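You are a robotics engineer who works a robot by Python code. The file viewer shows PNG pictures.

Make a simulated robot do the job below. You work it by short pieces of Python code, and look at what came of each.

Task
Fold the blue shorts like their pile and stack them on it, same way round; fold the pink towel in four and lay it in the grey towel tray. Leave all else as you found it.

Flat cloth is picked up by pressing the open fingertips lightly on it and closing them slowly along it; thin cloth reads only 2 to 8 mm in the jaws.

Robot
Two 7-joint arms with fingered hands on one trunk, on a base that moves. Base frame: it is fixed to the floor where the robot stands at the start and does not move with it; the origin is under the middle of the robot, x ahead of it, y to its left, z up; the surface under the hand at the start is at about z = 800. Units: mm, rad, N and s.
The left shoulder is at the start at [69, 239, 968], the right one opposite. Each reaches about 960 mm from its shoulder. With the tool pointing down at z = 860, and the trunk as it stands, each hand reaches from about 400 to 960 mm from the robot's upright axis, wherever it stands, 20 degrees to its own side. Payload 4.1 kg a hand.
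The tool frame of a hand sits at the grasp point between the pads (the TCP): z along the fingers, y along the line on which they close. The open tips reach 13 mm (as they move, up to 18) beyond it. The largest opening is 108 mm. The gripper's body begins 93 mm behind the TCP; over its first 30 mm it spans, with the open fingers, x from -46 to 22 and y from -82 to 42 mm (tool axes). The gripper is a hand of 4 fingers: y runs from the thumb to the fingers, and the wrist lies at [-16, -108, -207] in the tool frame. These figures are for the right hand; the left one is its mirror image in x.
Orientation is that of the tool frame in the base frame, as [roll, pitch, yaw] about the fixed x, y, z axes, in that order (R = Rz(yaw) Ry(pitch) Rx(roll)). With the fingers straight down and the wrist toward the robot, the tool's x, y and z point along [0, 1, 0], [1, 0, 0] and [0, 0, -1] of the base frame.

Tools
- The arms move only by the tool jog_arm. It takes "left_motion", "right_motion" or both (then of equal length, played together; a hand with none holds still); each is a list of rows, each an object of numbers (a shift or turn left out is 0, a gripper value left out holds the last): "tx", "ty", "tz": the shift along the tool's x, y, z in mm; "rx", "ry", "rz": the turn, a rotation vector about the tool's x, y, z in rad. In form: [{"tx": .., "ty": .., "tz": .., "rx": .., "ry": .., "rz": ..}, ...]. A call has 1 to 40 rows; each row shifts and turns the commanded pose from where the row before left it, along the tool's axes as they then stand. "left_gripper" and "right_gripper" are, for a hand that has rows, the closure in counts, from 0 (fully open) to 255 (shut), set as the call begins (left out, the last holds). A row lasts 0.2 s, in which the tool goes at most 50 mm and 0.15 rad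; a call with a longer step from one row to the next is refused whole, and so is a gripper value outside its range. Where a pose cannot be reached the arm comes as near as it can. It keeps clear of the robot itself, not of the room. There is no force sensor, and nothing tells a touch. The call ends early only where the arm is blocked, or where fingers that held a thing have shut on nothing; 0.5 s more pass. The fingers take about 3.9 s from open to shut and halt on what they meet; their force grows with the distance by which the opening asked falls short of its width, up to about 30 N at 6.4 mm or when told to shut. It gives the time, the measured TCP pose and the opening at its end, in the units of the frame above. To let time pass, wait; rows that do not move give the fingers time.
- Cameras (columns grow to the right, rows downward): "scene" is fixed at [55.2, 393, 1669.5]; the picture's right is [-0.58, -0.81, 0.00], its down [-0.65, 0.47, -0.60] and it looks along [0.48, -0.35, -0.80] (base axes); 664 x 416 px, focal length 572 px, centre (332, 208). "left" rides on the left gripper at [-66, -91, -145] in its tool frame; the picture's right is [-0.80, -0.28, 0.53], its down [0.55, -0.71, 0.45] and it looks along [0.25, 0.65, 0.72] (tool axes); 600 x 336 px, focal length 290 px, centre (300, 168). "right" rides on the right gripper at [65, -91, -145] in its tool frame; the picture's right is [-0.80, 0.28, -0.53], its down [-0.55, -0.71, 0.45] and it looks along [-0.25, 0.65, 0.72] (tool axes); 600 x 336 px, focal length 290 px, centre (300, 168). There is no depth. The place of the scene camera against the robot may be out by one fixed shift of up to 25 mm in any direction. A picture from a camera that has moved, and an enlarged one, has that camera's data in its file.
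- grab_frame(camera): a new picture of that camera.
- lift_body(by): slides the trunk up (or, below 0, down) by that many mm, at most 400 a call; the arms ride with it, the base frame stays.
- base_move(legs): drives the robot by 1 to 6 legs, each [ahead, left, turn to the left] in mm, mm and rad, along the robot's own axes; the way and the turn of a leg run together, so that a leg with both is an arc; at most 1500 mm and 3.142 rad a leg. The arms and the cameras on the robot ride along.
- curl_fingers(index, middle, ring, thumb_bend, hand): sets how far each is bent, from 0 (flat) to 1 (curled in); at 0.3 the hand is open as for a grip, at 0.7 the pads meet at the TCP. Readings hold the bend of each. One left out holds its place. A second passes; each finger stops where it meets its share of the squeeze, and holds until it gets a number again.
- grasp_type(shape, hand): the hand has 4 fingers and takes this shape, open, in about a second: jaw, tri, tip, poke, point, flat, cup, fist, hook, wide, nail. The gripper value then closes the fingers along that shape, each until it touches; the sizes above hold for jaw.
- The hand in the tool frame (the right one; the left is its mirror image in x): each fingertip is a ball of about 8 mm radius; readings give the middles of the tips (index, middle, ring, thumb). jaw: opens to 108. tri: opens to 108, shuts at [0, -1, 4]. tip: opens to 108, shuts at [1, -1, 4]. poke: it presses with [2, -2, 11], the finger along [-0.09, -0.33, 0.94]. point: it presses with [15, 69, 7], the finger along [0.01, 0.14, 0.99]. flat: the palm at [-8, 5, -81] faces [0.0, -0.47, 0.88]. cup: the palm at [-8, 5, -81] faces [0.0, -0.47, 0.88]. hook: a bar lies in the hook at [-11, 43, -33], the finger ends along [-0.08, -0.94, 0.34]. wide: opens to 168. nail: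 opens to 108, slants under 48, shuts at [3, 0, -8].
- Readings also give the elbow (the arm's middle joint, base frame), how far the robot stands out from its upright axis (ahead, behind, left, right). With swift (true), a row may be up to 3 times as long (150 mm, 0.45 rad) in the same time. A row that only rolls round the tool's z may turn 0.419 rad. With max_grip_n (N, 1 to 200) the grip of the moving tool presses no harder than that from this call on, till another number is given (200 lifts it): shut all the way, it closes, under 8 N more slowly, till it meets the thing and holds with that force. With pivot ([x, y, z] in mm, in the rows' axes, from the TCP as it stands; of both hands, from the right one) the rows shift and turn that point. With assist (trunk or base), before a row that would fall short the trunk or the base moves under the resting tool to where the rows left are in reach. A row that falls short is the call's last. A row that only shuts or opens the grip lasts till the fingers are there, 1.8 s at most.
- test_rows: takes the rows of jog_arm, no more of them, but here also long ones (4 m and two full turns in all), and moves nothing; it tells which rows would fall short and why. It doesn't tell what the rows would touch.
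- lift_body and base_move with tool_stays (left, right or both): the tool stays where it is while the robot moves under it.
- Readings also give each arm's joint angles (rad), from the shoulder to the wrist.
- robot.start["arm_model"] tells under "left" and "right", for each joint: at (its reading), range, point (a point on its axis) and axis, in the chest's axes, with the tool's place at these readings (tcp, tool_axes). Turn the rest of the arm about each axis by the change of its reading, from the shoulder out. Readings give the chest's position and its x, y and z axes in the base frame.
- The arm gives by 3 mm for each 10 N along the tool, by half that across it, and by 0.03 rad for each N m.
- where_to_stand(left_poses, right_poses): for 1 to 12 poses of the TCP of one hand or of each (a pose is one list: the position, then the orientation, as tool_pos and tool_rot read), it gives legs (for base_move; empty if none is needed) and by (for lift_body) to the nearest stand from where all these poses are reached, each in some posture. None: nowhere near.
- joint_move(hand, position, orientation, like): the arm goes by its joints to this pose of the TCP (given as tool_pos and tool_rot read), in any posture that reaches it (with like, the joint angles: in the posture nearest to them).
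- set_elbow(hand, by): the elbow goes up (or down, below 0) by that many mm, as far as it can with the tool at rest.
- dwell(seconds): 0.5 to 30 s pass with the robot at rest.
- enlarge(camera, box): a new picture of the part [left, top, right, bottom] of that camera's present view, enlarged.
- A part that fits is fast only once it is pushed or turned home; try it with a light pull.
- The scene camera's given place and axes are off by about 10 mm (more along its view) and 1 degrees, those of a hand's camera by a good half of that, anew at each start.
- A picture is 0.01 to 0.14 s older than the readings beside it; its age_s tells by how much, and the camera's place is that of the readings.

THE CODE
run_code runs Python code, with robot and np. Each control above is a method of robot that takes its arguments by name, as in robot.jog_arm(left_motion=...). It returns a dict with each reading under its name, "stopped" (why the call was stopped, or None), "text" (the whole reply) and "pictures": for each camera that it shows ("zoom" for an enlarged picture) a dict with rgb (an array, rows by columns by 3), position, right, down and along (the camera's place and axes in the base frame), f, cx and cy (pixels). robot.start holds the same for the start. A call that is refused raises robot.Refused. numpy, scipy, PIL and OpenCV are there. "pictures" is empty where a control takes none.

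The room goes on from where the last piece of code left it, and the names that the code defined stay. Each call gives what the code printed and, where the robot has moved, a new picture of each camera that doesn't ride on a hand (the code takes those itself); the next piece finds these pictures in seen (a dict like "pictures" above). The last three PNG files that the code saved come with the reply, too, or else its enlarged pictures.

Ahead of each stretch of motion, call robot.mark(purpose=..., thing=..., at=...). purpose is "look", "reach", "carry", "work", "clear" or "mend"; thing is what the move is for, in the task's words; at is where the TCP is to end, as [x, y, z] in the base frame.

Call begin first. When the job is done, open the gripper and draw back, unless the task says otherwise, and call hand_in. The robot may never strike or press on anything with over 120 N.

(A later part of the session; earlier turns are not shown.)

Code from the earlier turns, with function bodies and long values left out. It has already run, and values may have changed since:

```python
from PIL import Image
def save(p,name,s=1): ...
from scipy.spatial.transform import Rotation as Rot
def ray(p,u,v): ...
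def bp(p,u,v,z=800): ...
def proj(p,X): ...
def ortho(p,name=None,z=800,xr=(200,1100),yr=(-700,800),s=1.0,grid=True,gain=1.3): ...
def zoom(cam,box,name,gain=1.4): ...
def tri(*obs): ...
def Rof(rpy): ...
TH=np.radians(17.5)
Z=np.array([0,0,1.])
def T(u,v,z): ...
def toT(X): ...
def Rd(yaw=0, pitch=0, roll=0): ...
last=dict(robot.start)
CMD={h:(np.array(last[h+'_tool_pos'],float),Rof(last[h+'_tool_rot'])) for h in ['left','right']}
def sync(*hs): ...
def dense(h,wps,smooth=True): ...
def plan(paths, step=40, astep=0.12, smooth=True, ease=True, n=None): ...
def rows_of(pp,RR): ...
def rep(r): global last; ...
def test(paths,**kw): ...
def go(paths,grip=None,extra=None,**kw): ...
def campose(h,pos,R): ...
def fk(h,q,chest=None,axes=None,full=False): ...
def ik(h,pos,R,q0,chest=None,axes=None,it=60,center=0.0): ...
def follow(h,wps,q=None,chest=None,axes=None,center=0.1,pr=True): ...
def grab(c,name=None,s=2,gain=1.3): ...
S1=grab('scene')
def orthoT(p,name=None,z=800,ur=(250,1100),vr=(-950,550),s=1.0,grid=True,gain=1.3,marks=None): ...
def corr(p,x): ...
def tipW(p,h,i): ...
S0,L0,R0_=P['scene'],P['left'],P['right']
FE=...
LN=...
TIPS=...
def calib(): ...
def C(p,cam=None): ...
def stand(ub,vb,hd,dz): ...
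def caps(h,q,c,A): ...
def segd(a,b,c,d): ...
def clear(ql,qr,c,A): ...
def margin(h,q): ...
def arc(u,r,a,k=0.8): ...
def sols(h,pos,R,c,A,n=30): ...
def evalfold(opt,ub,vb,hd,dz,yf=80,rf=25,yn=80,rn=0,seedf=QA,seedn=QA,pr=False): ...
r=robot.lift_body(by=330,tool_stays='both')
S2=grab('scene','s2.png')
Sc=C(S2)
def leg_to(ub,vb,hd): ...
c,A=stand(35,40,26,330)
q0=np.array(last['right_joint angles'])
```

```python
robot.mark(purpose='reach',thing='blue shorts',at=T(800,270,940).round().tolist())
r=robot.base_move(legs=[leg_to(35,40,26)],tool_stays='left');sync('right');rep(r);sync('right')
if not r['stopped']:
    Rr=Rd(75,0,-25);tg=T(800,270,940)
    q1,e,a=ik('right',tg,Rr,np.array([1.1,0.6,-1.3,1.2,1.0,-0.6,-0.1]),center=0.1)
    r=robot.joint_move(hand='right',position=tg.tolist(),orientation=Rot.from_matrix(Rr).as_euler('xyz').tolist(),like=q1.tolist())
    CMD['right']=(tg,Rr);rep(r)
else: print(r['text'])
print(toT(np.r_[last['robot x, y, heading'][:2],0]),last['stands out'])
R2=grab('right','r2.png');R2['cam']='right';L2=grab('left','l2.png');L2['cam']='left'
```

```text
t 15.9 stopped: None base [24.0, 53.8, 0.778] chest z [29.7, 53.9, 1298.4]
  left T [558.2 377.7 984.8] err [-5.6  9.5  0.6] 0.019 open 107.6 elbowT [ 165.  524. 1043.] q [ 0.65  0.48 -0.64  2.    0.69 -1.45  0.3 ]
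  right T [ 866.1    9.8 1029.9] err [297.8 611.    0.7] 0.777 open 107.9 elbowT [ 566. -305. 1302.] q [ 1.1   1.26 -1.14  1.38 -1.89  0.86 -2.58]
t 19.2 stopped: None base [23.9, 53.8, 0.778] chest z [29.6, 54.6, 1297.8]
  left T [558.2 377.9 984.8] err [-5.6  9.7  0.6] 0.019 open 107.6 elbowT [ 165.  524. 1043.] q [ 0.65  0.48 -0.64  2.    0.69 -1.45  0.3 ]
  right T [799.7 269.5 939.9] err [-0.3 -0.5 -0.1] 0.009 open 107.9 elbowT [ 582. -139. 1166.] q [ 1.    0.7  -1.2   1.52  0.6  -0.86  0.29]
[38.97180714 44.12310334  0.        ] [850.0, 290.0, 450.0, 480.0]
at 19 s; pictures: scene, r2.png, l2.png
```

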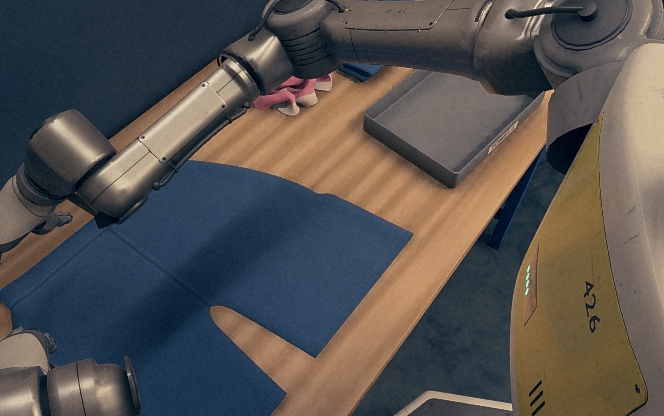

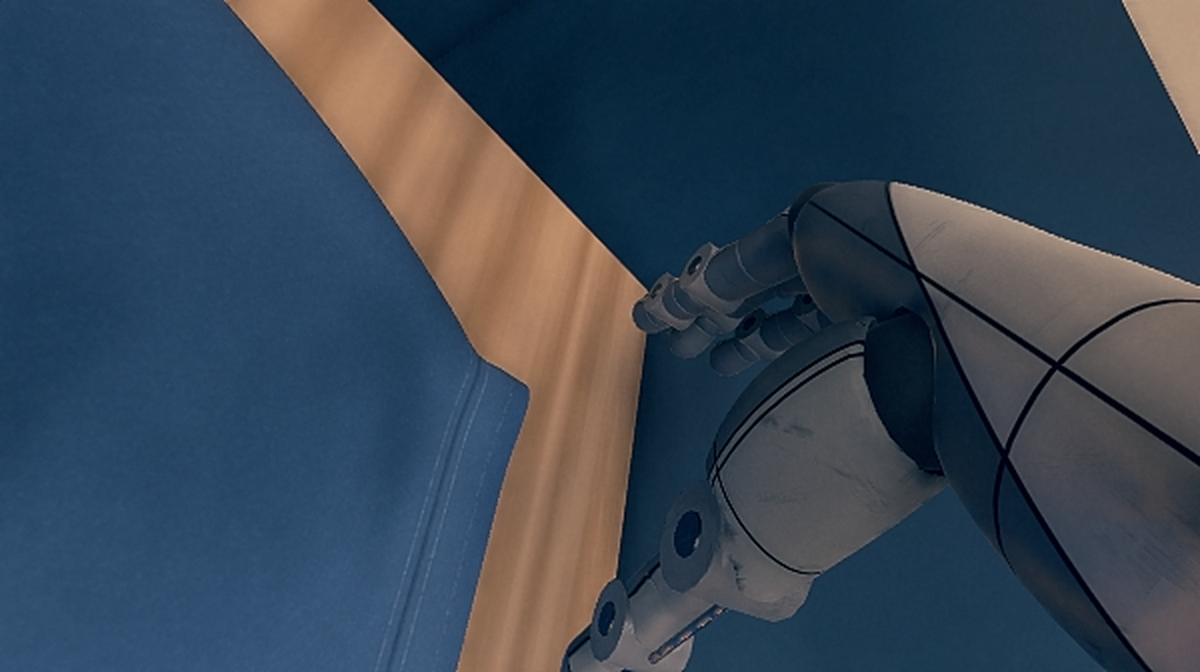

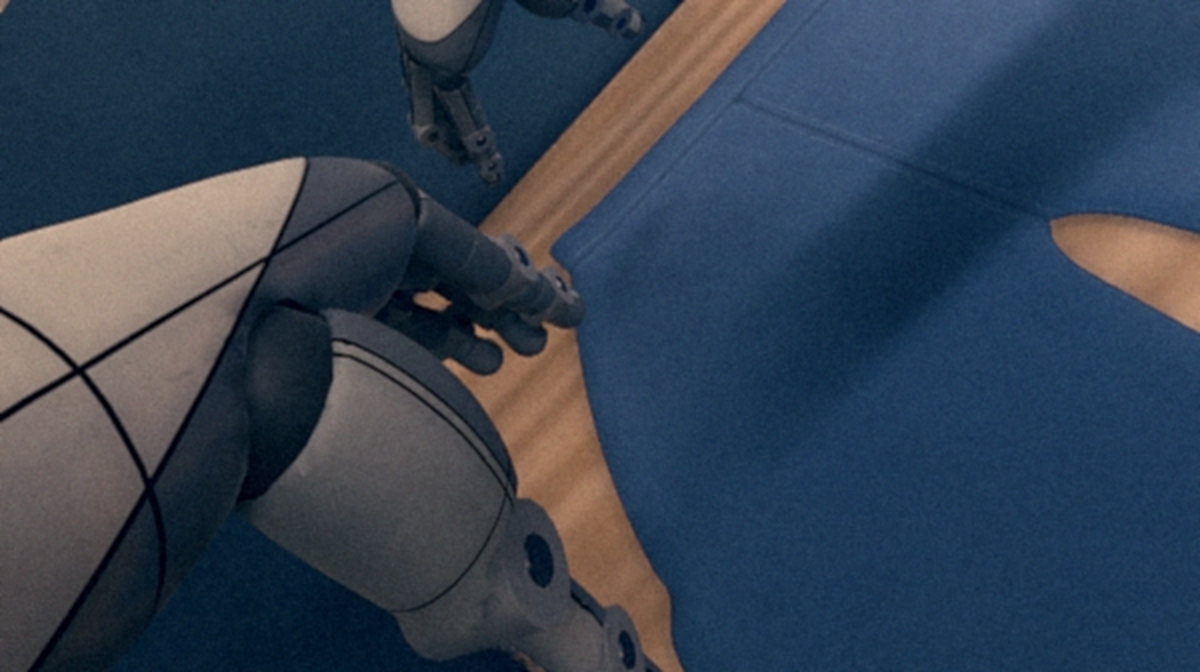

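```python
sync('left')
FE['junction'][1].append((L2,739,98));FE['crotch'][1].append((L2,1050,221))
FE['waistL']=(3,[(R2,529,387),(L2,551,247),(S1,-3,585)][:2])
FE['notchL']=(2,[(L0,664,620),(L2,672,598)])
LN['far']+=[(R2,647,330),(R2,619,575),(L2,483,229),(L2,686,0)]
TIPS+=[(L2,'right',3,628,22),(L2,'right',0,491,171)] if False else []
CAL,ZT=calib()
print(proj(C(L2),tipW(L2,'right',3))*2,proj(C(L2),tipW(L2,'right',0))*2)
a=orthoT(C(R2),None,z=ZT+2,ur=(350,1050),vr=(50,650),s=1.2,gain=1.6)
b=orthoT(C(L2),None,z=ZT+2,ur=(350,1050),vr=(50,650),s=1.2,gain=1.6)
Image.fromarray(np.hstack([a,b])).save('o.png')
```

```text
rms 0.7543122958915327 max 3.3683450202830443
[[-1.5973e+01  7.3840e+00  8.7130e+00 -2.0000e-02  1.1000e-02 -0.0000e+00]
 [ 5.0660e+00 -1.2880e+00  2.6270e+00 -8.0000e-03 -8.0000e-03  4.0000e-03]
 [-7.2930e+00 -2.4580e+00 -1.1089e+01 -4.0000e-03 -6.0000e-03  3.0000e-03]]
zt 804.5879504487714 th 17.0416550357002 [ 996.41469045 -833.31483904]
junction [825.2 149.6 807.7]
crotch [578.3 152.1 806.6]
waistR [880.3 -45.7 807.7]
bandR [831.3 -50.2 807.5]
notchR [ 580.1 -136.5  806.5]
pileNL [ 669.5 -441.   830.2]
pileFL [ 933.3 -437.7  827.4]
pileNR [ 667.  -715.6  828.4]
trayFR [ 567.6 -630.1  853.4]
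trayFL [ 602.8 -319.1  854.4]
waistL [875.7 346.1 807.9]
notchL [581.2 438.1 806.6]
[631.9588054  27.8922057] [497.20406397 175.0398869 ]
at 19 s; pictures: o.png
```

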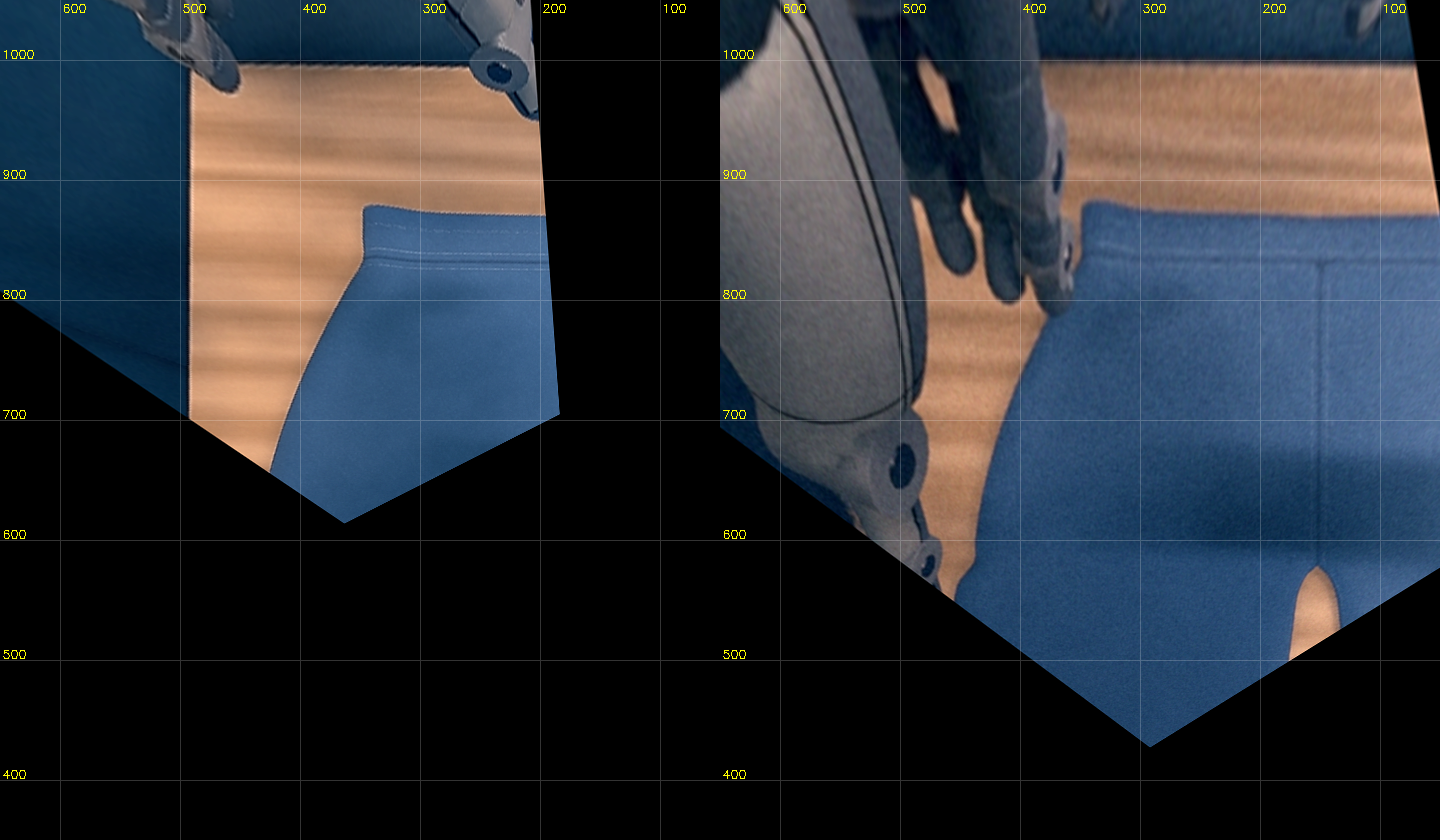

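```python
pa={'left':[(T(470,410,930),Rd(-55)),(T(418,420,850),Rd(-80))],
    'right':[(T(835,290,895),Rd(78,0,-20)),(T(852,300,850),Rd(80,0,-17))]}
r=test(pa)
if 'short' not in r['text']:
    robot.mark(purpose='reach',thing='blue shorts',at=T(418,420,850).round().tolist())
    r=go(pa,grip={'left':120,'right':120})
    for h in ('left','right'): print(last[h+'_fingertips'],last[h+'_bend'])
    R3=grab('right','r3.png',gain=1.6);R3['cam']='right';L3=grab('left','l3.png',gain=1.6);L3['cam']='left'
```

```text
rows 11 every row is in reach
left fingertips at the last pose, as now bent (base frame): [[292.0, 467.0, 847.0], [309.0, 476.0, 847.0], [325.0, 484.0, 851.0], [250.0, 583.0, 849.0]]
right fingertips at the last pose, as now bent (base frame): [[707.0, 602.0, 844.0], [725.0, 605.0, 849.0], [741.0, 607.0, 858.0], [738.0, 483.0, 850.0]]
t 22.5 stopped: None base [23.9, 53.8, 0.778] chest z [28.8, 55.2, 1297.8]
  left T [417.  420.4 851. ] err [-1.   0.4  1. ] 0.004 open 57.0 elbowT [  70.  583. 1062.] q [ 0.51  0.75 -0.69  1.89  1.45 -1.36 -1.01]
  right T [852.2 299.6 849.9] err [ 0.2 -0.4 -0.1] 0.003 open 56.4 elbowT [ 569.  -50. 1156.] q [ 1.08  0.47 -1.26  0.94  1.14 -0.56 -0.26]
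[[-8.6, 35.5, 3.6], [10.3, 35.9, 3.7], [27.1, 37.4, 0.1], [3.7, -37.5, 3.1]] [0.49, 0.49, 0.49, 0.49]
[[8.4, 35.1, 4.3], [-9.5, 35.2, 4.1], [-27.0, 36.5, -0.5], [-3.2, -36.5, 2.8]] [0.49, 0.49, 0.49, 0.49]
at 23 s; pictures: scene, r3.png, l3.png
```

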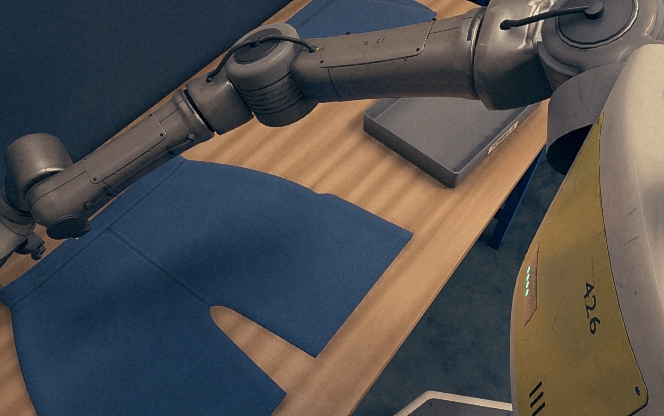

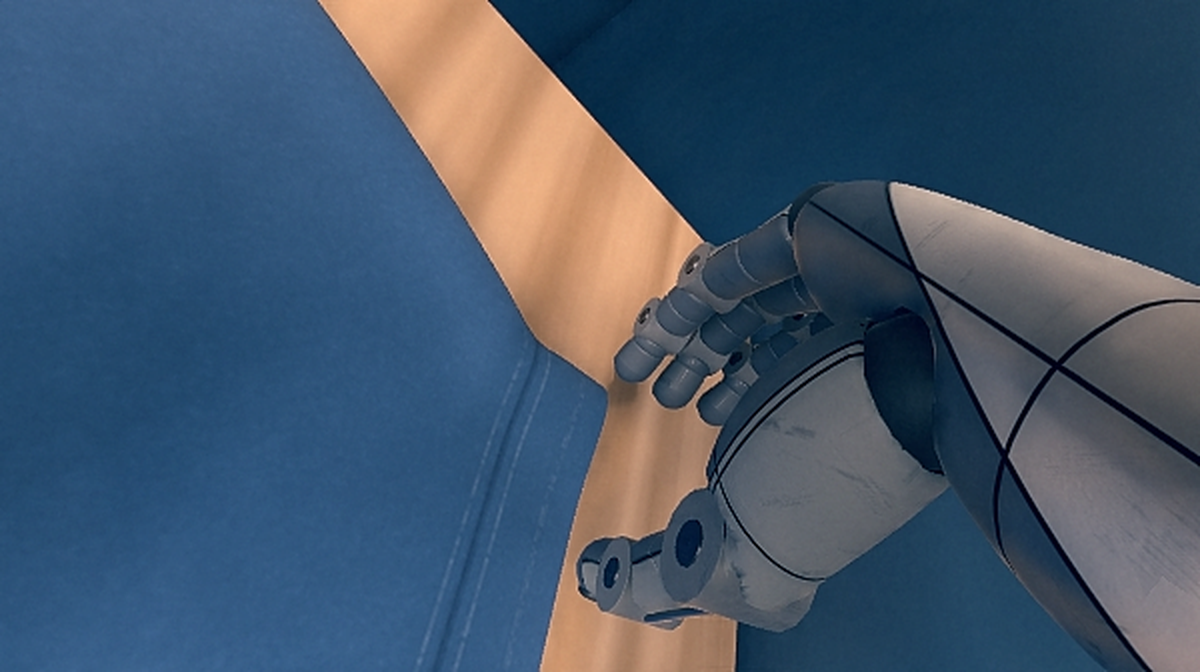

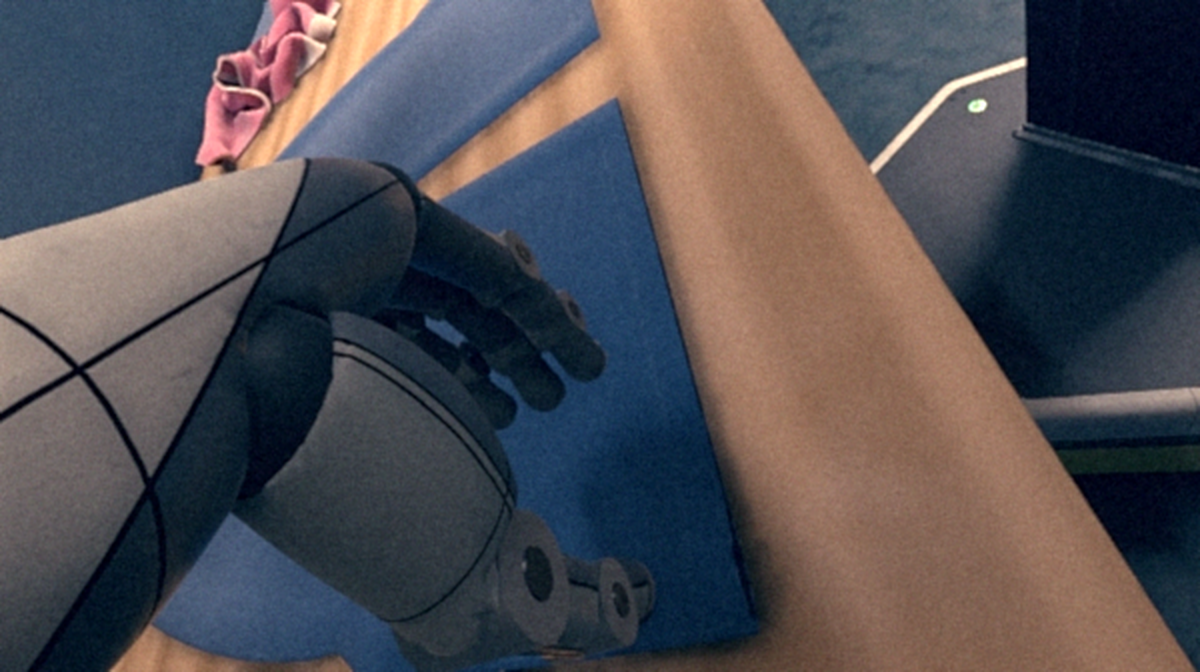

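```python
FE['waistL'][1].append((R3,607,391))
FE['bandL']=(3,[(R2,481,356),(R3,537,341),(L2,572,277)][:2])
FE['hemLi']=(2,[(S1,574,788),(L3,617,98)])
FE['hemRi']=(2,[(S1,632,714),(L3,600,38)])
LN['far']+=[(R3,736,660)]
TIPS+=[(R3,'right',0,634,362),(R3,'right',1,672,389),(R3,'right',2,715,407),(L3,'left',0,586,361),(L3,'left',1,545,391),(L3,'left',2,499,410),(L2,'right',3,628,22),(L2,'right',0,491,171)]
CAL,ZT=calib()
print('hem corner',toT(bp(C(L3),759/2,631/2,ZT+2)).round(1))
def tipsT(h): return [toT(tipW({'st':last},h,i)) for i in range(4)]
a=orthoT(C(R3),None,z=ZT+2,ur=(750,950),vr=(200,400),s=3,gain=1.6,marks=tipsT('right'))
b=orthoT(C(L3),None,z=ZT+2,ur=(330,530),vr=(320,520),s=3,gain=1.6,marks=tipsT('left'))
Image.fromarray(np.hstack([a,b])).save('o.png')
print(np.round(tipsT('right'),1),np.round(tipsT('left'),1))
```

```text
rms 0.7483257769780911 max 3.416782468190007
[[-2.0661e+01  7.7650e+00  1.1830e+01 -2.0000e-02  1.4000e-02  1.0000e-03]
 [ 4.1740e+00 -1.9180e+00  7.1270e+00 -8.0000e-03 -6.0000e-03  6.0000e-03]
 [-7.3500e+00 -2.0570e+00 -9.0640e+00 -4.0000e-03 -8.0000e-03  3.0000e-03]]
zt 801.8568054844292 th 16.992563543002486 [ 997.78320023 -833.34291033]
junction [827.  149.6 805.1]
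crotch [581.  152.2 803.8]
waistR [882.  -46.2 805. ]
bandR [832.7 -50.7 804.8]
notchR [ 581.  -137.1  803.8]
pileNL [ 670.5 -441.2  827.5]
pileFL [ 933.8 -438.   825.4]
pileNR [ 667.9 -716.5  825.4]
trayFR [ 568.4 -631.1  850.2]
trayFL [ 603.  -317.   854.2]
waistL [877.6 347.2 805.3]
notchL [584.7 438.2 803.9]
bandL [835.2 347.8 804.9]
hemLi [393.2 188.4 803.8]
hemRi [393.2 117.6 803.7]
hem corner [395.6 468.6 803.9]
[[851.6 335.3 843.4]
 [868.4 332.5 848.8]
 [883.8 331.1 858.3]
 [849.8 263.  848.1]] [[414.8 383.9 847.4]
 [433.5 386.8 847.4]
 [450.3 388.3 851. ]
 [414.1 457.9 847.9]]
at 23 s; pictures: o.png
```

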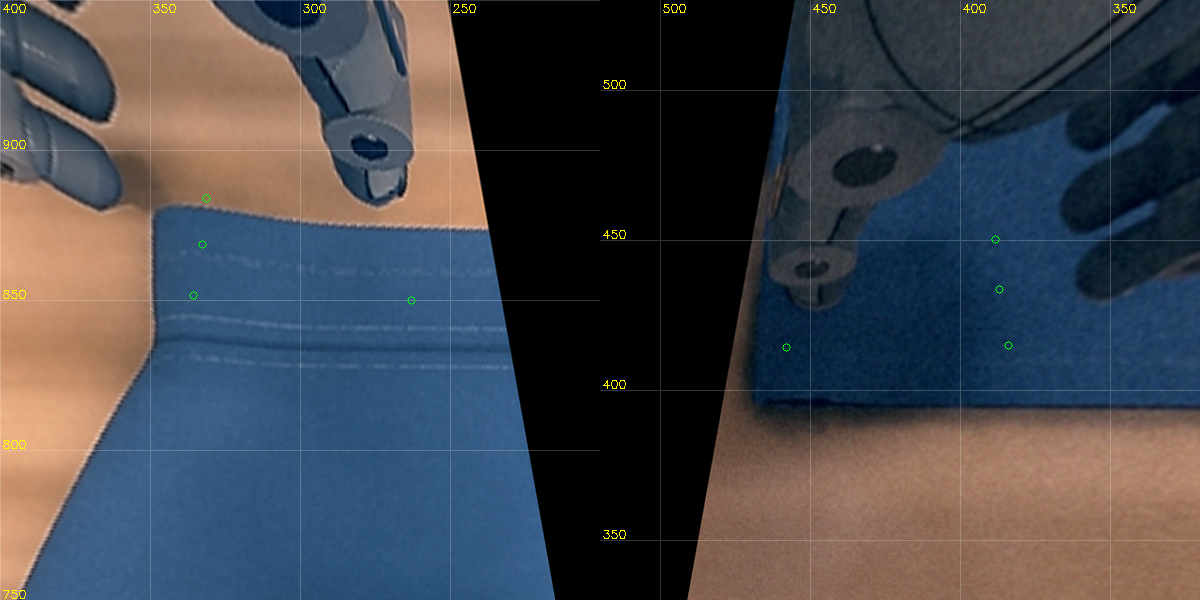

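```python
RL=Rd(-80);RR_=Rd(80,3.5,-17)
def show():
    for h in ('left','right'): print('  ',h,last[h+'_fingertips'],last[h+'_bend'],'tipz',[round(t[2],1) for t in tipsT(h)])
r=go({'left':[(T(418,419,819),RL)],'right':[(T(848,300,819.5),RR_)]},step=12);show()
r=go({'left':[(T(418,419,814),RL)],'right':[(T(848,300,814.5),RR_)]},step=3,ease=False);show()
```

```text
t 23.9 stopped: None base [23.9, 53.8, 0.778] chest z [28.8, 55.1, 1297.8]
  left T [417.2 418.6 819.6] err [-0.8 -0.4  0.6] 0.005 open 57.0 elbowT [  70.  574. 1051.] q [ 0.49  0.72 -0.71  1.83  1.42 -1.33 -1.06]
  right T [848.7 299.7 818.7] err [ 0.7 -0.3 -0.8] 0.003 open 56.4 elbowT [ 558.  -48. 1135.] q [ 1.03  0.44 -1.25  0.89  1.16 -0.46 -0.31]
   left [[-8.6, 35.5, 3.6], [10.3, 35.9, 3.7], [27.1, 37.4, 0.1], [3.7, -37.5, 3.1]] [0.49, 0.49, 0.49, 0.49] tipz [np.float64(816.0), np.float64(816.0), np.float64(819.6), np.float64(816.5)]
   right [[8.4, 35.1, 4.3], [-9.5, 35.2, 4.1], [-27.0, 36.5, -0.5], [-3.2, -36.5, 2.8]] [0.49, 0.49, 0.49, 0.49] tipz [np.float64(814.2), np.float64(819.6), np.float64(829.2), np.float64(814.8)]
t 24.8 stopped: None base [24.0, 53.8, 0.778] chest z [28.4, 54.8, 1297.9]
  left T [417.4 418.6 814.9] err [-0.6 -0.4  0.9] 0.005 open 57.0 elbowT [  70.  571. 1049.] q [ 0.48  0.72 -0.72  1.81  1.42 -1.32 -1.07]
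  right T [848.5 299.8 815.8] err [ 0.5 -0.2  1.3] 0.005 open 56.7 elbowT [ 557.  -46. 1134.] q [ 1.03  0.43 -1.25  0.87  1.17 -0.46 -0.32]
   left [[-8.6, 35.5, 3.6], [10.3, 35.9, 3.7], [27.1, 37.4, 0.1], [3.7, -37.5, 3.1]] [0.49, 0.49, 0.49, 0.49] tipz [np.float64(811.3), np.float64(811.3), np.float64(814.9), np.float64(811.8)]
   right [[7.6, 36.4, 3.7], [-9.5, 35.2, 4.1], [-27.0, 36.5, -0.5], [-3.7, -36.6, 3.1]] [0.49, 0.49, 0.49, 0.49] tipz [np.float64(812.2), np.float64(816.7), np.float64(826.3), np.float64(811.8)]
at 25 s; pictures: scene
```

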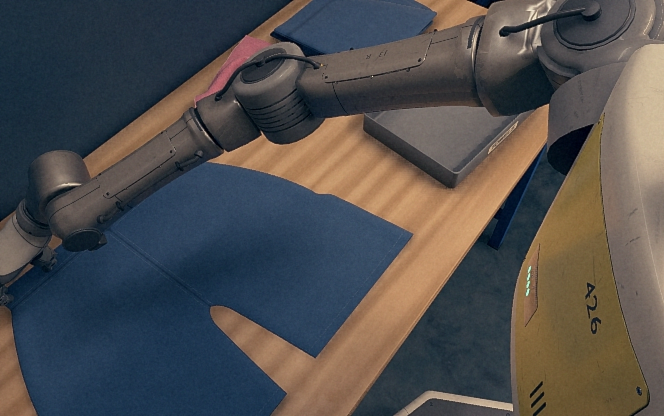

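```python
r=go({'left':[(T(418,419,811),RL)]},step=3,ease=False);show()
```

```text
t 25.3 stopped: None base [23.9, 53.8, 0.778] chest z [28.1, 54.4, 1297.9]
  left T [417.3 418.6 814.3] err [-0.7 -0.4  3.3] 0.008 open 57.4 elbowT [  70.  571. 1049.] q [ 0.48  0.72 -0.72  1.81  1.42 -1.32 -1.08]
  right T [848.5 300.1 815.9] err [0.5 0.1 1.4] 0.005 open 57.0 elbowT [ 557.  -45. 1134.] q [ 1.03  0.43 -1.25  0.87  1.18 -0.46 -0.33]
   left [[-8.6, 35.5, 3.6], [10.3, 35.9, 3.7], [27.1, 37.4, 0.1], [3.7, -37.5, 3.1]] [0.49, 0.49, 0.49, 0.48] tipz [np.float64(810.9), np.float64(810.9), np.float64(814.5), np.float64(811.0)]
   right [[9.3, 35.9, 4.1], [-9.5, 35.2, 4.1], [-27.0, 36.5, -0.5], [-3.7, -36.9, 3.0]] [0.49, 0.49, 0.49, 0.49] tipz [np.float64(811.4), np.float64(816.8), np.float64(826.4), np.float64(812.0)]
at 25 s; pictures: scene
```

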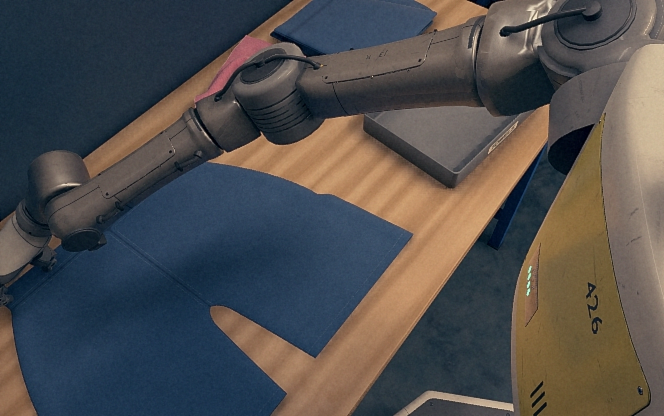

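```python
def horiz(a): a=np.array(a,float);a[2]=0;return a/np.linalg.norm(a)
pl=CMD['left'][0]+26*horiz(RL[:,1])+Z*0.8; pr_=CMD['right'][0]-26*horiz(RR_[:,1])+Z*0.8
robot.mark(purpose='reach',thing='blue shorts',at=pl.round().tolist())
r=go({'left':[(pl,RL)],'right':[(pr_,RR_)]},grip={'left':255,'right':255},n=10,ease=False);show()
R4=grab('right','r4.png',gain=1.6);L4=grab('left','l4.png',gain=1.6)
```

```text
t 27.8 stopped: None base [23.9, 53.8, 0.778] chest z [28.1, 54.2, 1298.3]
  left T [422.2 392.3 815. ] err [-0.3 -1.1  3.2] 0.006 open 5.6 elbowT [  77.  563. 1042.] q [ 0.49  0.68 -0.74  1.84  1.37 -1.31 -1.02]
  right T [843.6 275.3 817.8] err [0.1 0.9 2.5] 0.005 open 0.0 elbowT [ 564.  -81. 1134.] q [ 1.    0.52 -1.26  1.    1.09 -0.45 -0.23]
   left [[-8.5, 10.1, 4.6], [10.0, 8.8, 5.9], [27.2, 2.8, 1.2], [0.0, -14.7, 4.4]] [0.68, 0.69, 0.71, 0.67] tipz [np.float64(810.4), np.float64(809.2), np.float64(813.9), np.float64(810.6)]
   right [[10.0, 5.9, 4.4], [-10.2, 3.6, 6.4], [-27.3, 1.2, 1.2], [0.1, -16.0, 4.5]] [0.68, 0.7, 0.71, 0.69] tipz [np.float64(811.1), np.float64(814.9), np.float64(824.6), np.float64(812.5)]
at 29 s; pictures: scene, r4.png, l4.png
```

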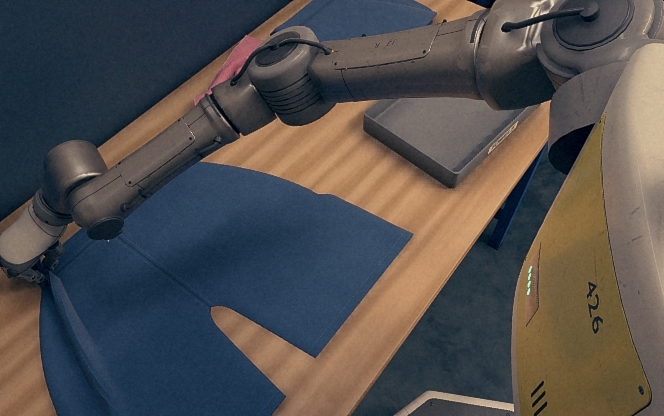

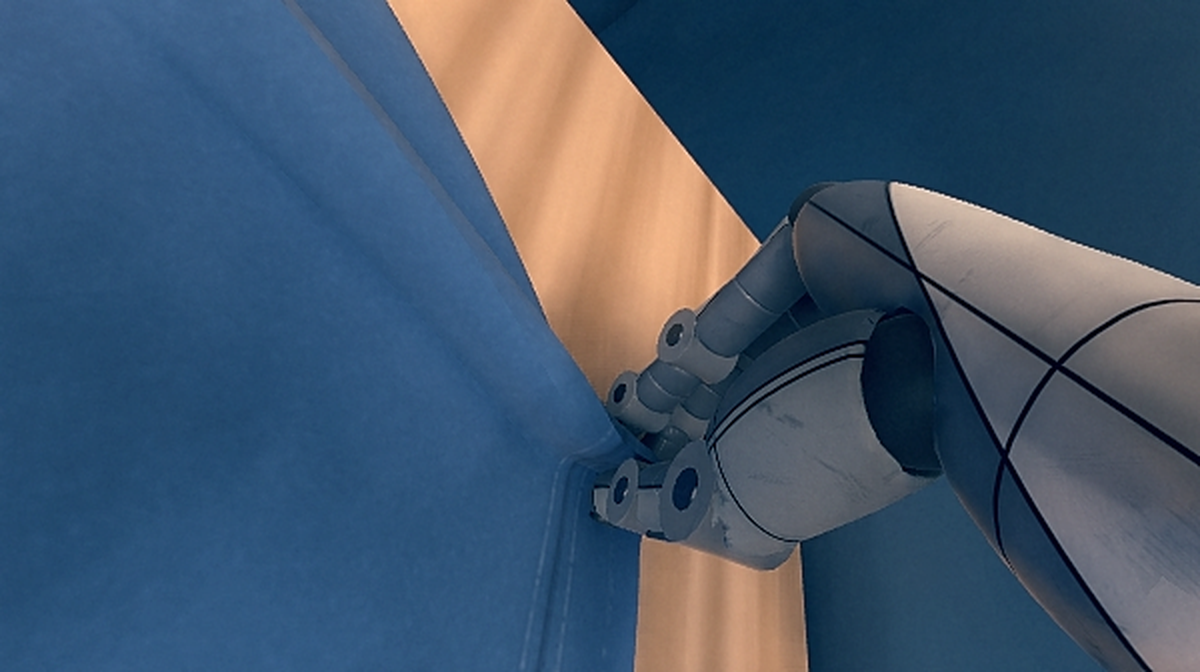

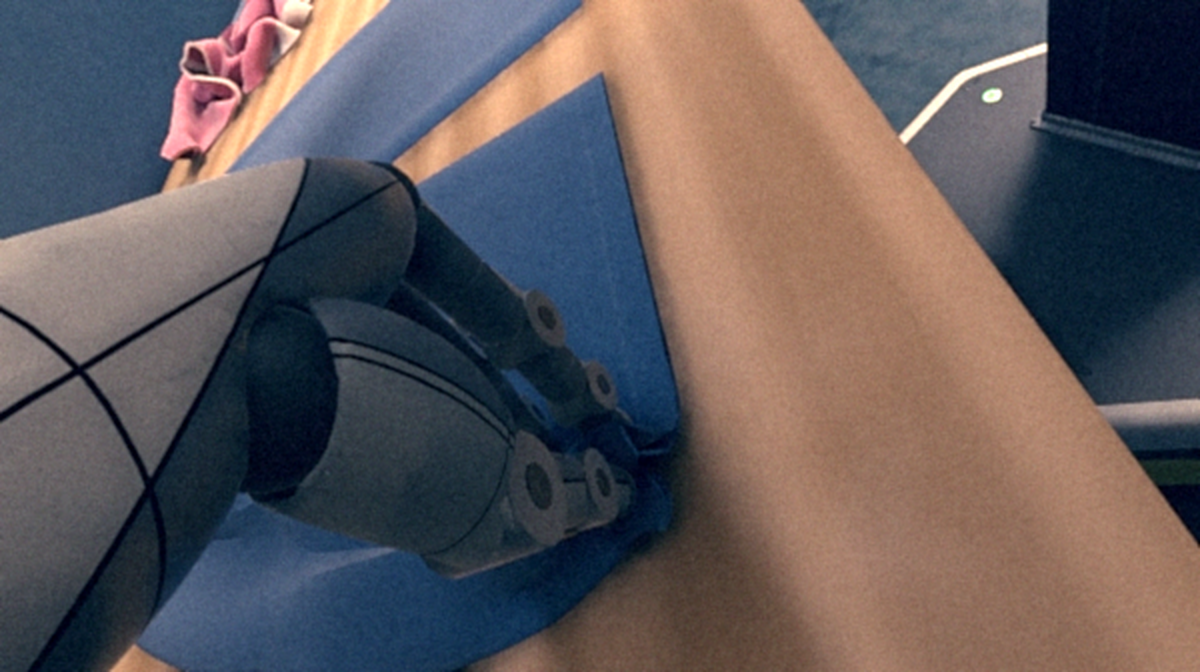

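```python
def foldwp(a):
    s=a/np.pi
    cl,rl=155.5,236.5; cr,rr=157,118.5
    zl=813+0.80*rl*np.sin(a)+8*s; zr=817+0.82*rr*np.sin(a)+6*s
    return (T(422,cl+rl*np.cos(a),zl),Rd(-80-15*s,-15*s)),(T(844,cr+rr*np.cos(a),zr),Rd(80+12*s,3.5+16*s,-17))
angs=np.radians([15,30,50,70,90,110,130,150,165,180])
W=[foldwp(a) for a in angs]
r=test({'left':[w[0] for w in W],'right':[w[1] for w in W]},step=30)
if 'short' not in r['text']:
    robot.mark(purpose='work',thing='blue shorts',at=W[-1][0][0].round().tolist())
    r=go({'left':[w[0] for w in W[:6]],'right':[w[1] for w in W[:6]]},step=28);show()
    R4=grab('right','r4.png',gain=1.6);L4=grab('left','l4.png',gain=1.6)
```

```text
rows 24 every row is in reach
left fingertips at the last pose, as now bent (base frame): [[418.0, 43.0, 815.0], [440.0, 49.0, 817.0], [452.0, 56.0, 822.0], [423.0, 59.0, 820.0]]
right fingertips at the last pose, as now bent (base frame): [[786.0, 294.0, 817.0], [805.0, 298.0, 822.0], [820.0, 296.0, 830.0], [799.0, 280.0, 815.0]]
t 33.5 stopped: None base [23.9, 53.8, 0.778] chest z [30.6, 52.9, 1298.7]
  left T [420.5  74.6 996.2] err [-1.5 -0.   0.5] 0.003 open 0.0 elbowT [ 292.  435. 1090.] q [ 0.95  0.21 -1.09  2.16  1.17 -1.54 -0.12]
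  right T [844.1 115.9 912. ] err [ 0.1 -0.5  0. ] 0.004 open 0.0 elbowT [ 567. -271. 1206.] q [ 0.89  1.04 -1.16  1.52  1.57 -0.36 -0.65]
   left [[-8.5, 5.4, 4.7], [13.7, 4.4, 4.4], [26.7, -0.7, -0.3], [-0.4, -8.6, 4.1]] [0.7, 0.71, 0.72, 0.7] tipz [np.float64(990.7), np.float64(991.1), np.float64(996.6), np.float64(993.5)]
   right [[9.6, 4.1, 5.0], [-12.6, 4.9, 4.7], [-27.3, 1.2, 0.2], [-0.4, -13.4, 3.8]] [0.69, 0.71, 0.72, 0.68] tipz [np.float64(905.6), np.float64(912.3), np.float64(919.8), np.float64(905.5)]
at 34 s; pictures: scene, r4.png, l4.png
```

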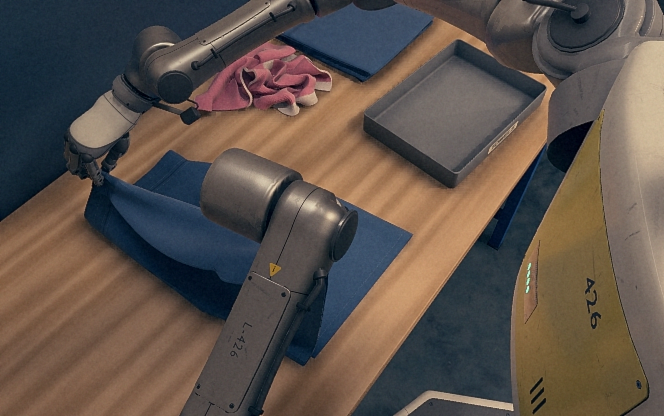

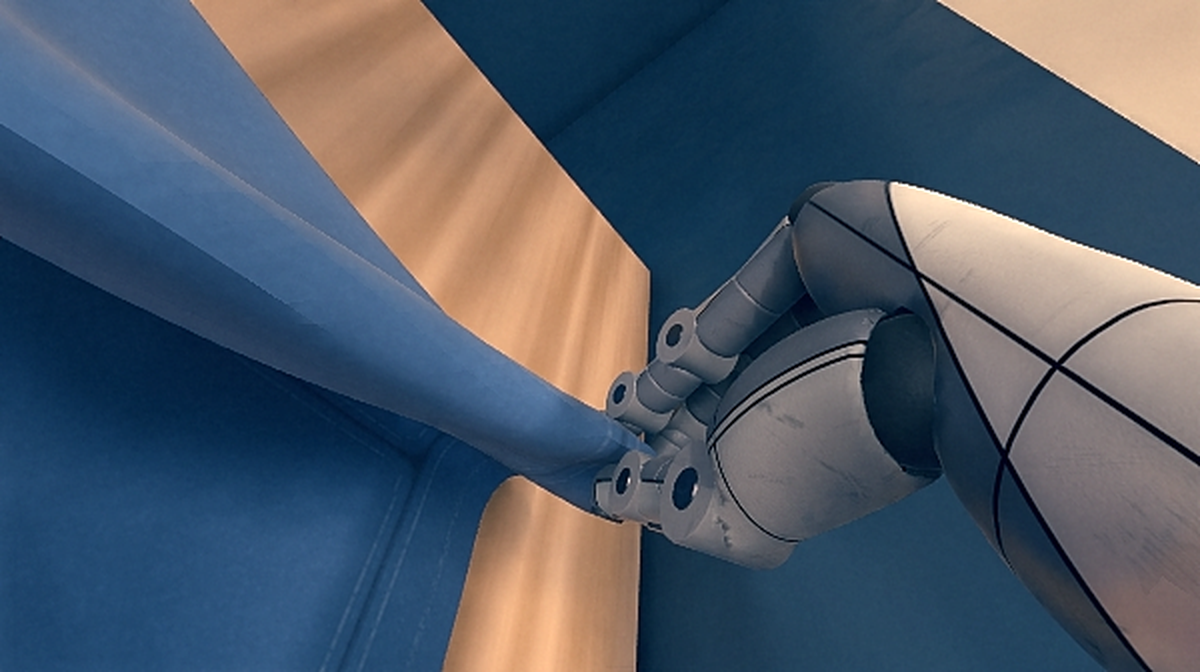

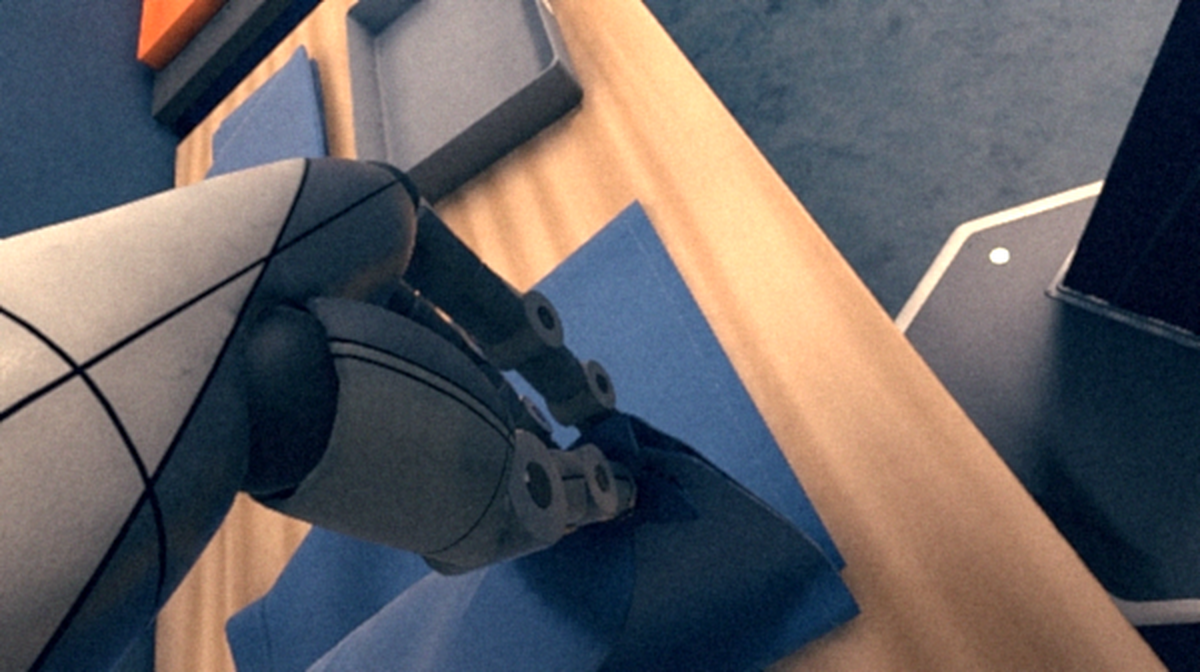

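```python
W2=[foldwp(a) for a in np.radians([130,150,165,172])]
r=go({'left':[w[0] for w in W2],'right':[w[1] for w in W2]},step=26);show()
def views(ur=(330,950),vr=(-260,260),z=806,s=1.3,cams=('scene','left','right'),gain=1.6,name='o.png'):
    ims=[];out={}
    for c in cams:
        p=grab(c);p['cam']=c;out[c]=p
        ims.append(orthoT(C(p),None,z=z,ur=ur,vr=vr,s=s,gain=gain,marks=tipsT('left')+tipsT('right')))
    Image.fromarray(np.hstack(ims)).save(name);return out
R4=grab('right','r4.png',gain=1.6);L4=grab('left','l4.png',gain=1.4)
o=views(s=1.0)
```

```text
t 36.1 stopped: None base [23.9, 53.8, 0.778] chest z [31.1, 51.4, 1298.1]
  left T [420.6 -78.7 846.9] err [-1.4 -0.  -0.1] 0.003 open 0.0 elbowT [ 351.  302. 1129.] q [ 1.17 -0.14 -1.61  1.65  1.1  -1.07 -0.06]
  right T [843.6  38.7 835.9] err [-0.4 -0.9 -0.4] 0.002 open 0.0 elbowT [ 526. -291. 1130.] q [ 0.61  0.95 -0.75  1.25  2.05 -0.61 -1.45]
   left [[-8.5, 5.4, 4.7], [13.7, 4.4, 4.4], [26.7, -0.7, -0.3], [-0.4, -8.6, 4.1]] [0.69, 0.71, 0.72, 0.7] tipz [np.float64(841.0), np.float64(841.5), np.float64(847.3), np.float64(845.1)]
   right [[9.6, 4.1, 5.0], [-12.6, 4.9, 4.7], [-27.3, 1.2, 0.2], [0.4, -12.7, 3.6]] [0.69, 0.71, 0.72, 0.68] tipz [np.float64(830.0), np.float64(836.7), np.float64(843.7), np.float64(828.4)]
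at 36 s; pictures: scene, r4.png, l4.png, o.png
```

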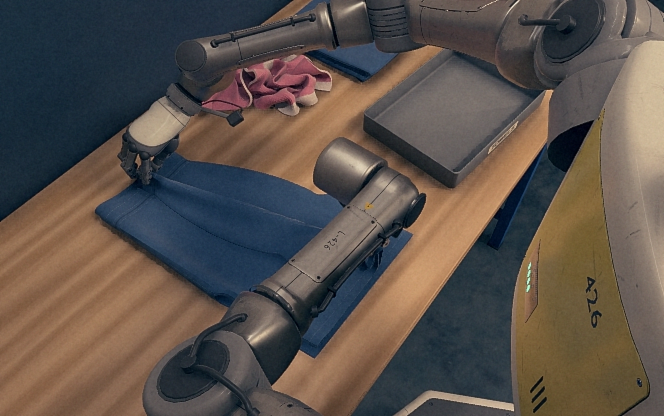

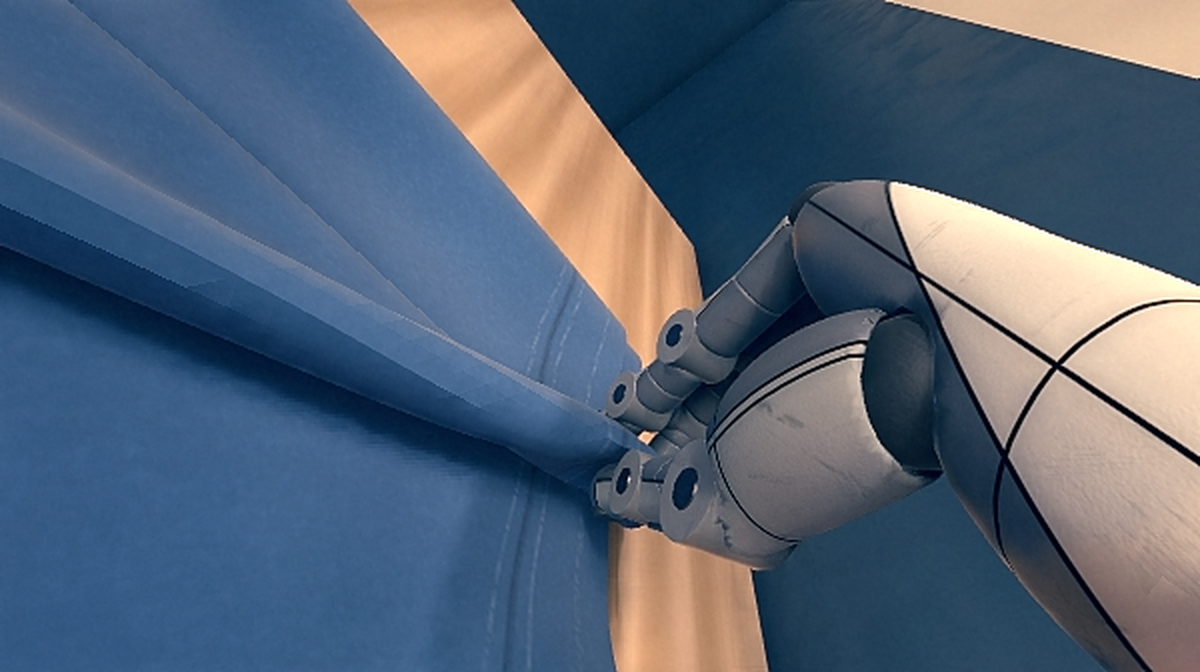

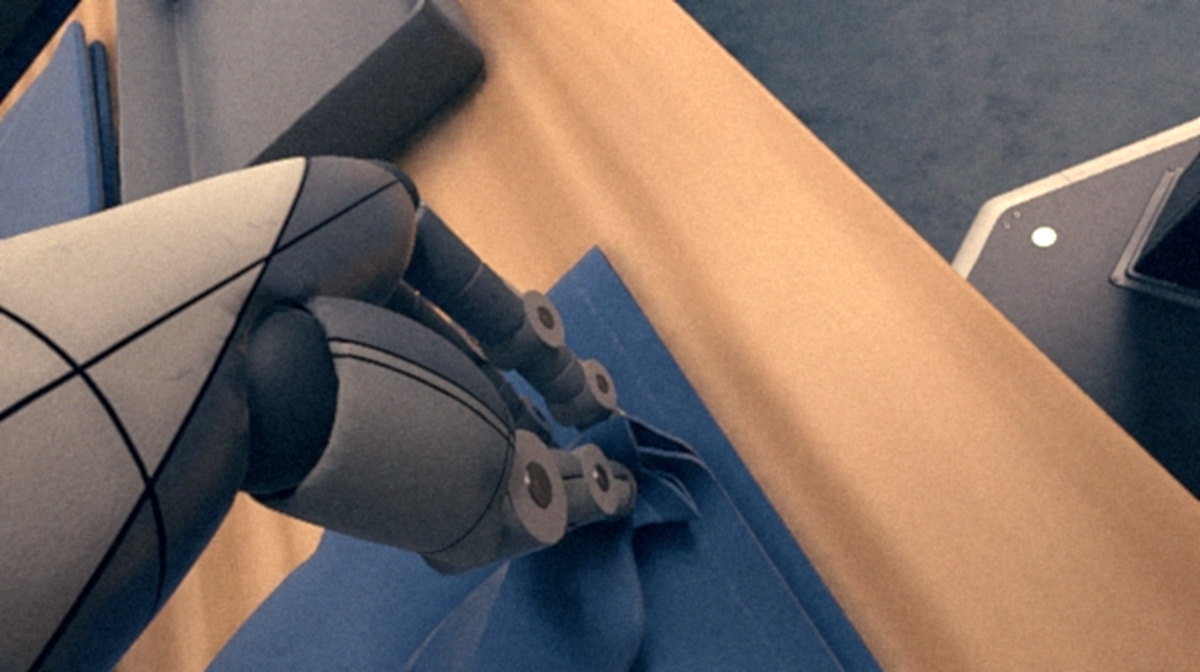

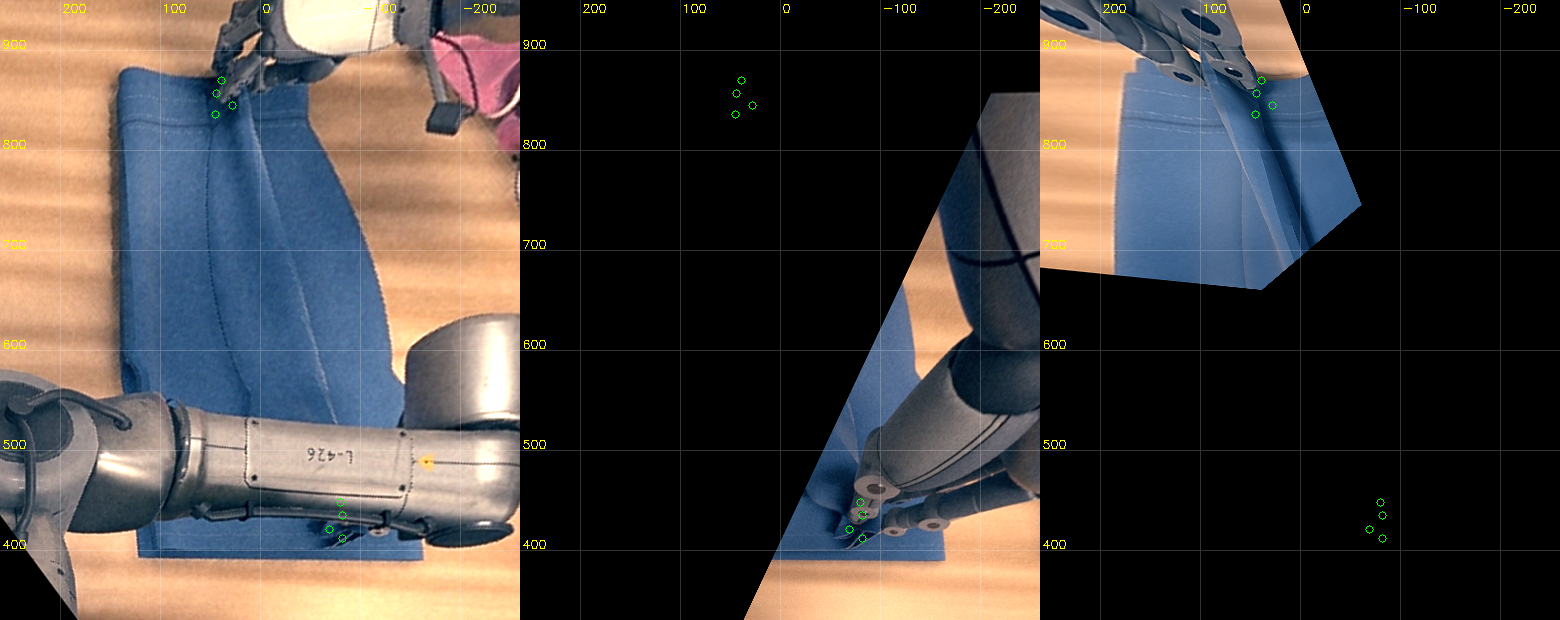

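```python
Rl=CMD['left'][1];Rr=CMD['right'][1]
r=go({'left':[(T(417,-81,828),Rl)],'right':[(T(840,37,829),Rr)]},step=10,ease=False)
robot.mark(purpose='clear',thing='blue shorts',at=T(417,-115,832).round().tolist())
r=go({'left':[(T(417,-115,834),Rd(-95,-8))],'right':[(T(840,3,836),Rd(92,12,-17))]},grip={'left':110,'right':110},n=11,ease=False);show()
R4=grab('right','r4.png',gain=1.6);L4=grab('left','l4.png',gain=1.4)
```

```text
t 37.1 stopped: None base [24.0, 53.8, 0.778] chest z [31.1, 51.4, 1298.1]
  left T [416.2 -81.  828.7] err [-0.8 -0.   0.7] 0.002 open 0.0 elbowT [ 346.  298. 1119.] q [ 1.14 -0.15 -1.65  1.62  1.07 -1.04 -0.06]
  right T [840.   36.3 829. ] err [-0.  -0.7  0. ] 0.003 open 0.0 elbowT [ 523. -292. 1126.] q [ 0.6   0.95 -0.75  1.25  2.05 -0.61 -1.46]
t 40.0 stopped: None base [23.9, 53.8, 0.778] chest z [31.2, 51.2, 1298.9]
  left T [ 415.4 -114.8  833.9] err [-1.6  0.2 -0.1] 0.006 open 60.8 elbowT [ 339.  287. 1110.] q [ 1.11 -0.18 -1.62  1.58  1.07 -0.97 -0.11]
  right T [840.6   2.1 835.3] err [ 0.6 -0.9 -0.7] 0.004 open 61.4 elbowT [ 529. -310. 1157.] q [ 0.64  1.04 -0.86  1.32  1.98 -0.59 -1.36]
   left [[-8.7, 37.3, 3.9], [10.6, 38.6, 4.1], [27.6, 39.2, -0.4], [4.1, -39.5, 3.2]] [0.48, 0.47, 0.47, 0.48] tipz [np.float64(824.7), np.float64(824.3), np.float64(828.6), np.float64(836.4)]
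   right [[7.8, 39.0, 4.1], [-9.9, 38.1, 4.3], [-27.0, 39.1, -0.3], [-4.0, -39.0, 2.9]] [0.47, 0.47, 0.47, 0.47] tipz [np.float64(837.3), np.float64(842.0), np.float64(851.4), np.float64(825.7)]
at 40 s; pictures: scene, r4.png, l4.png
```

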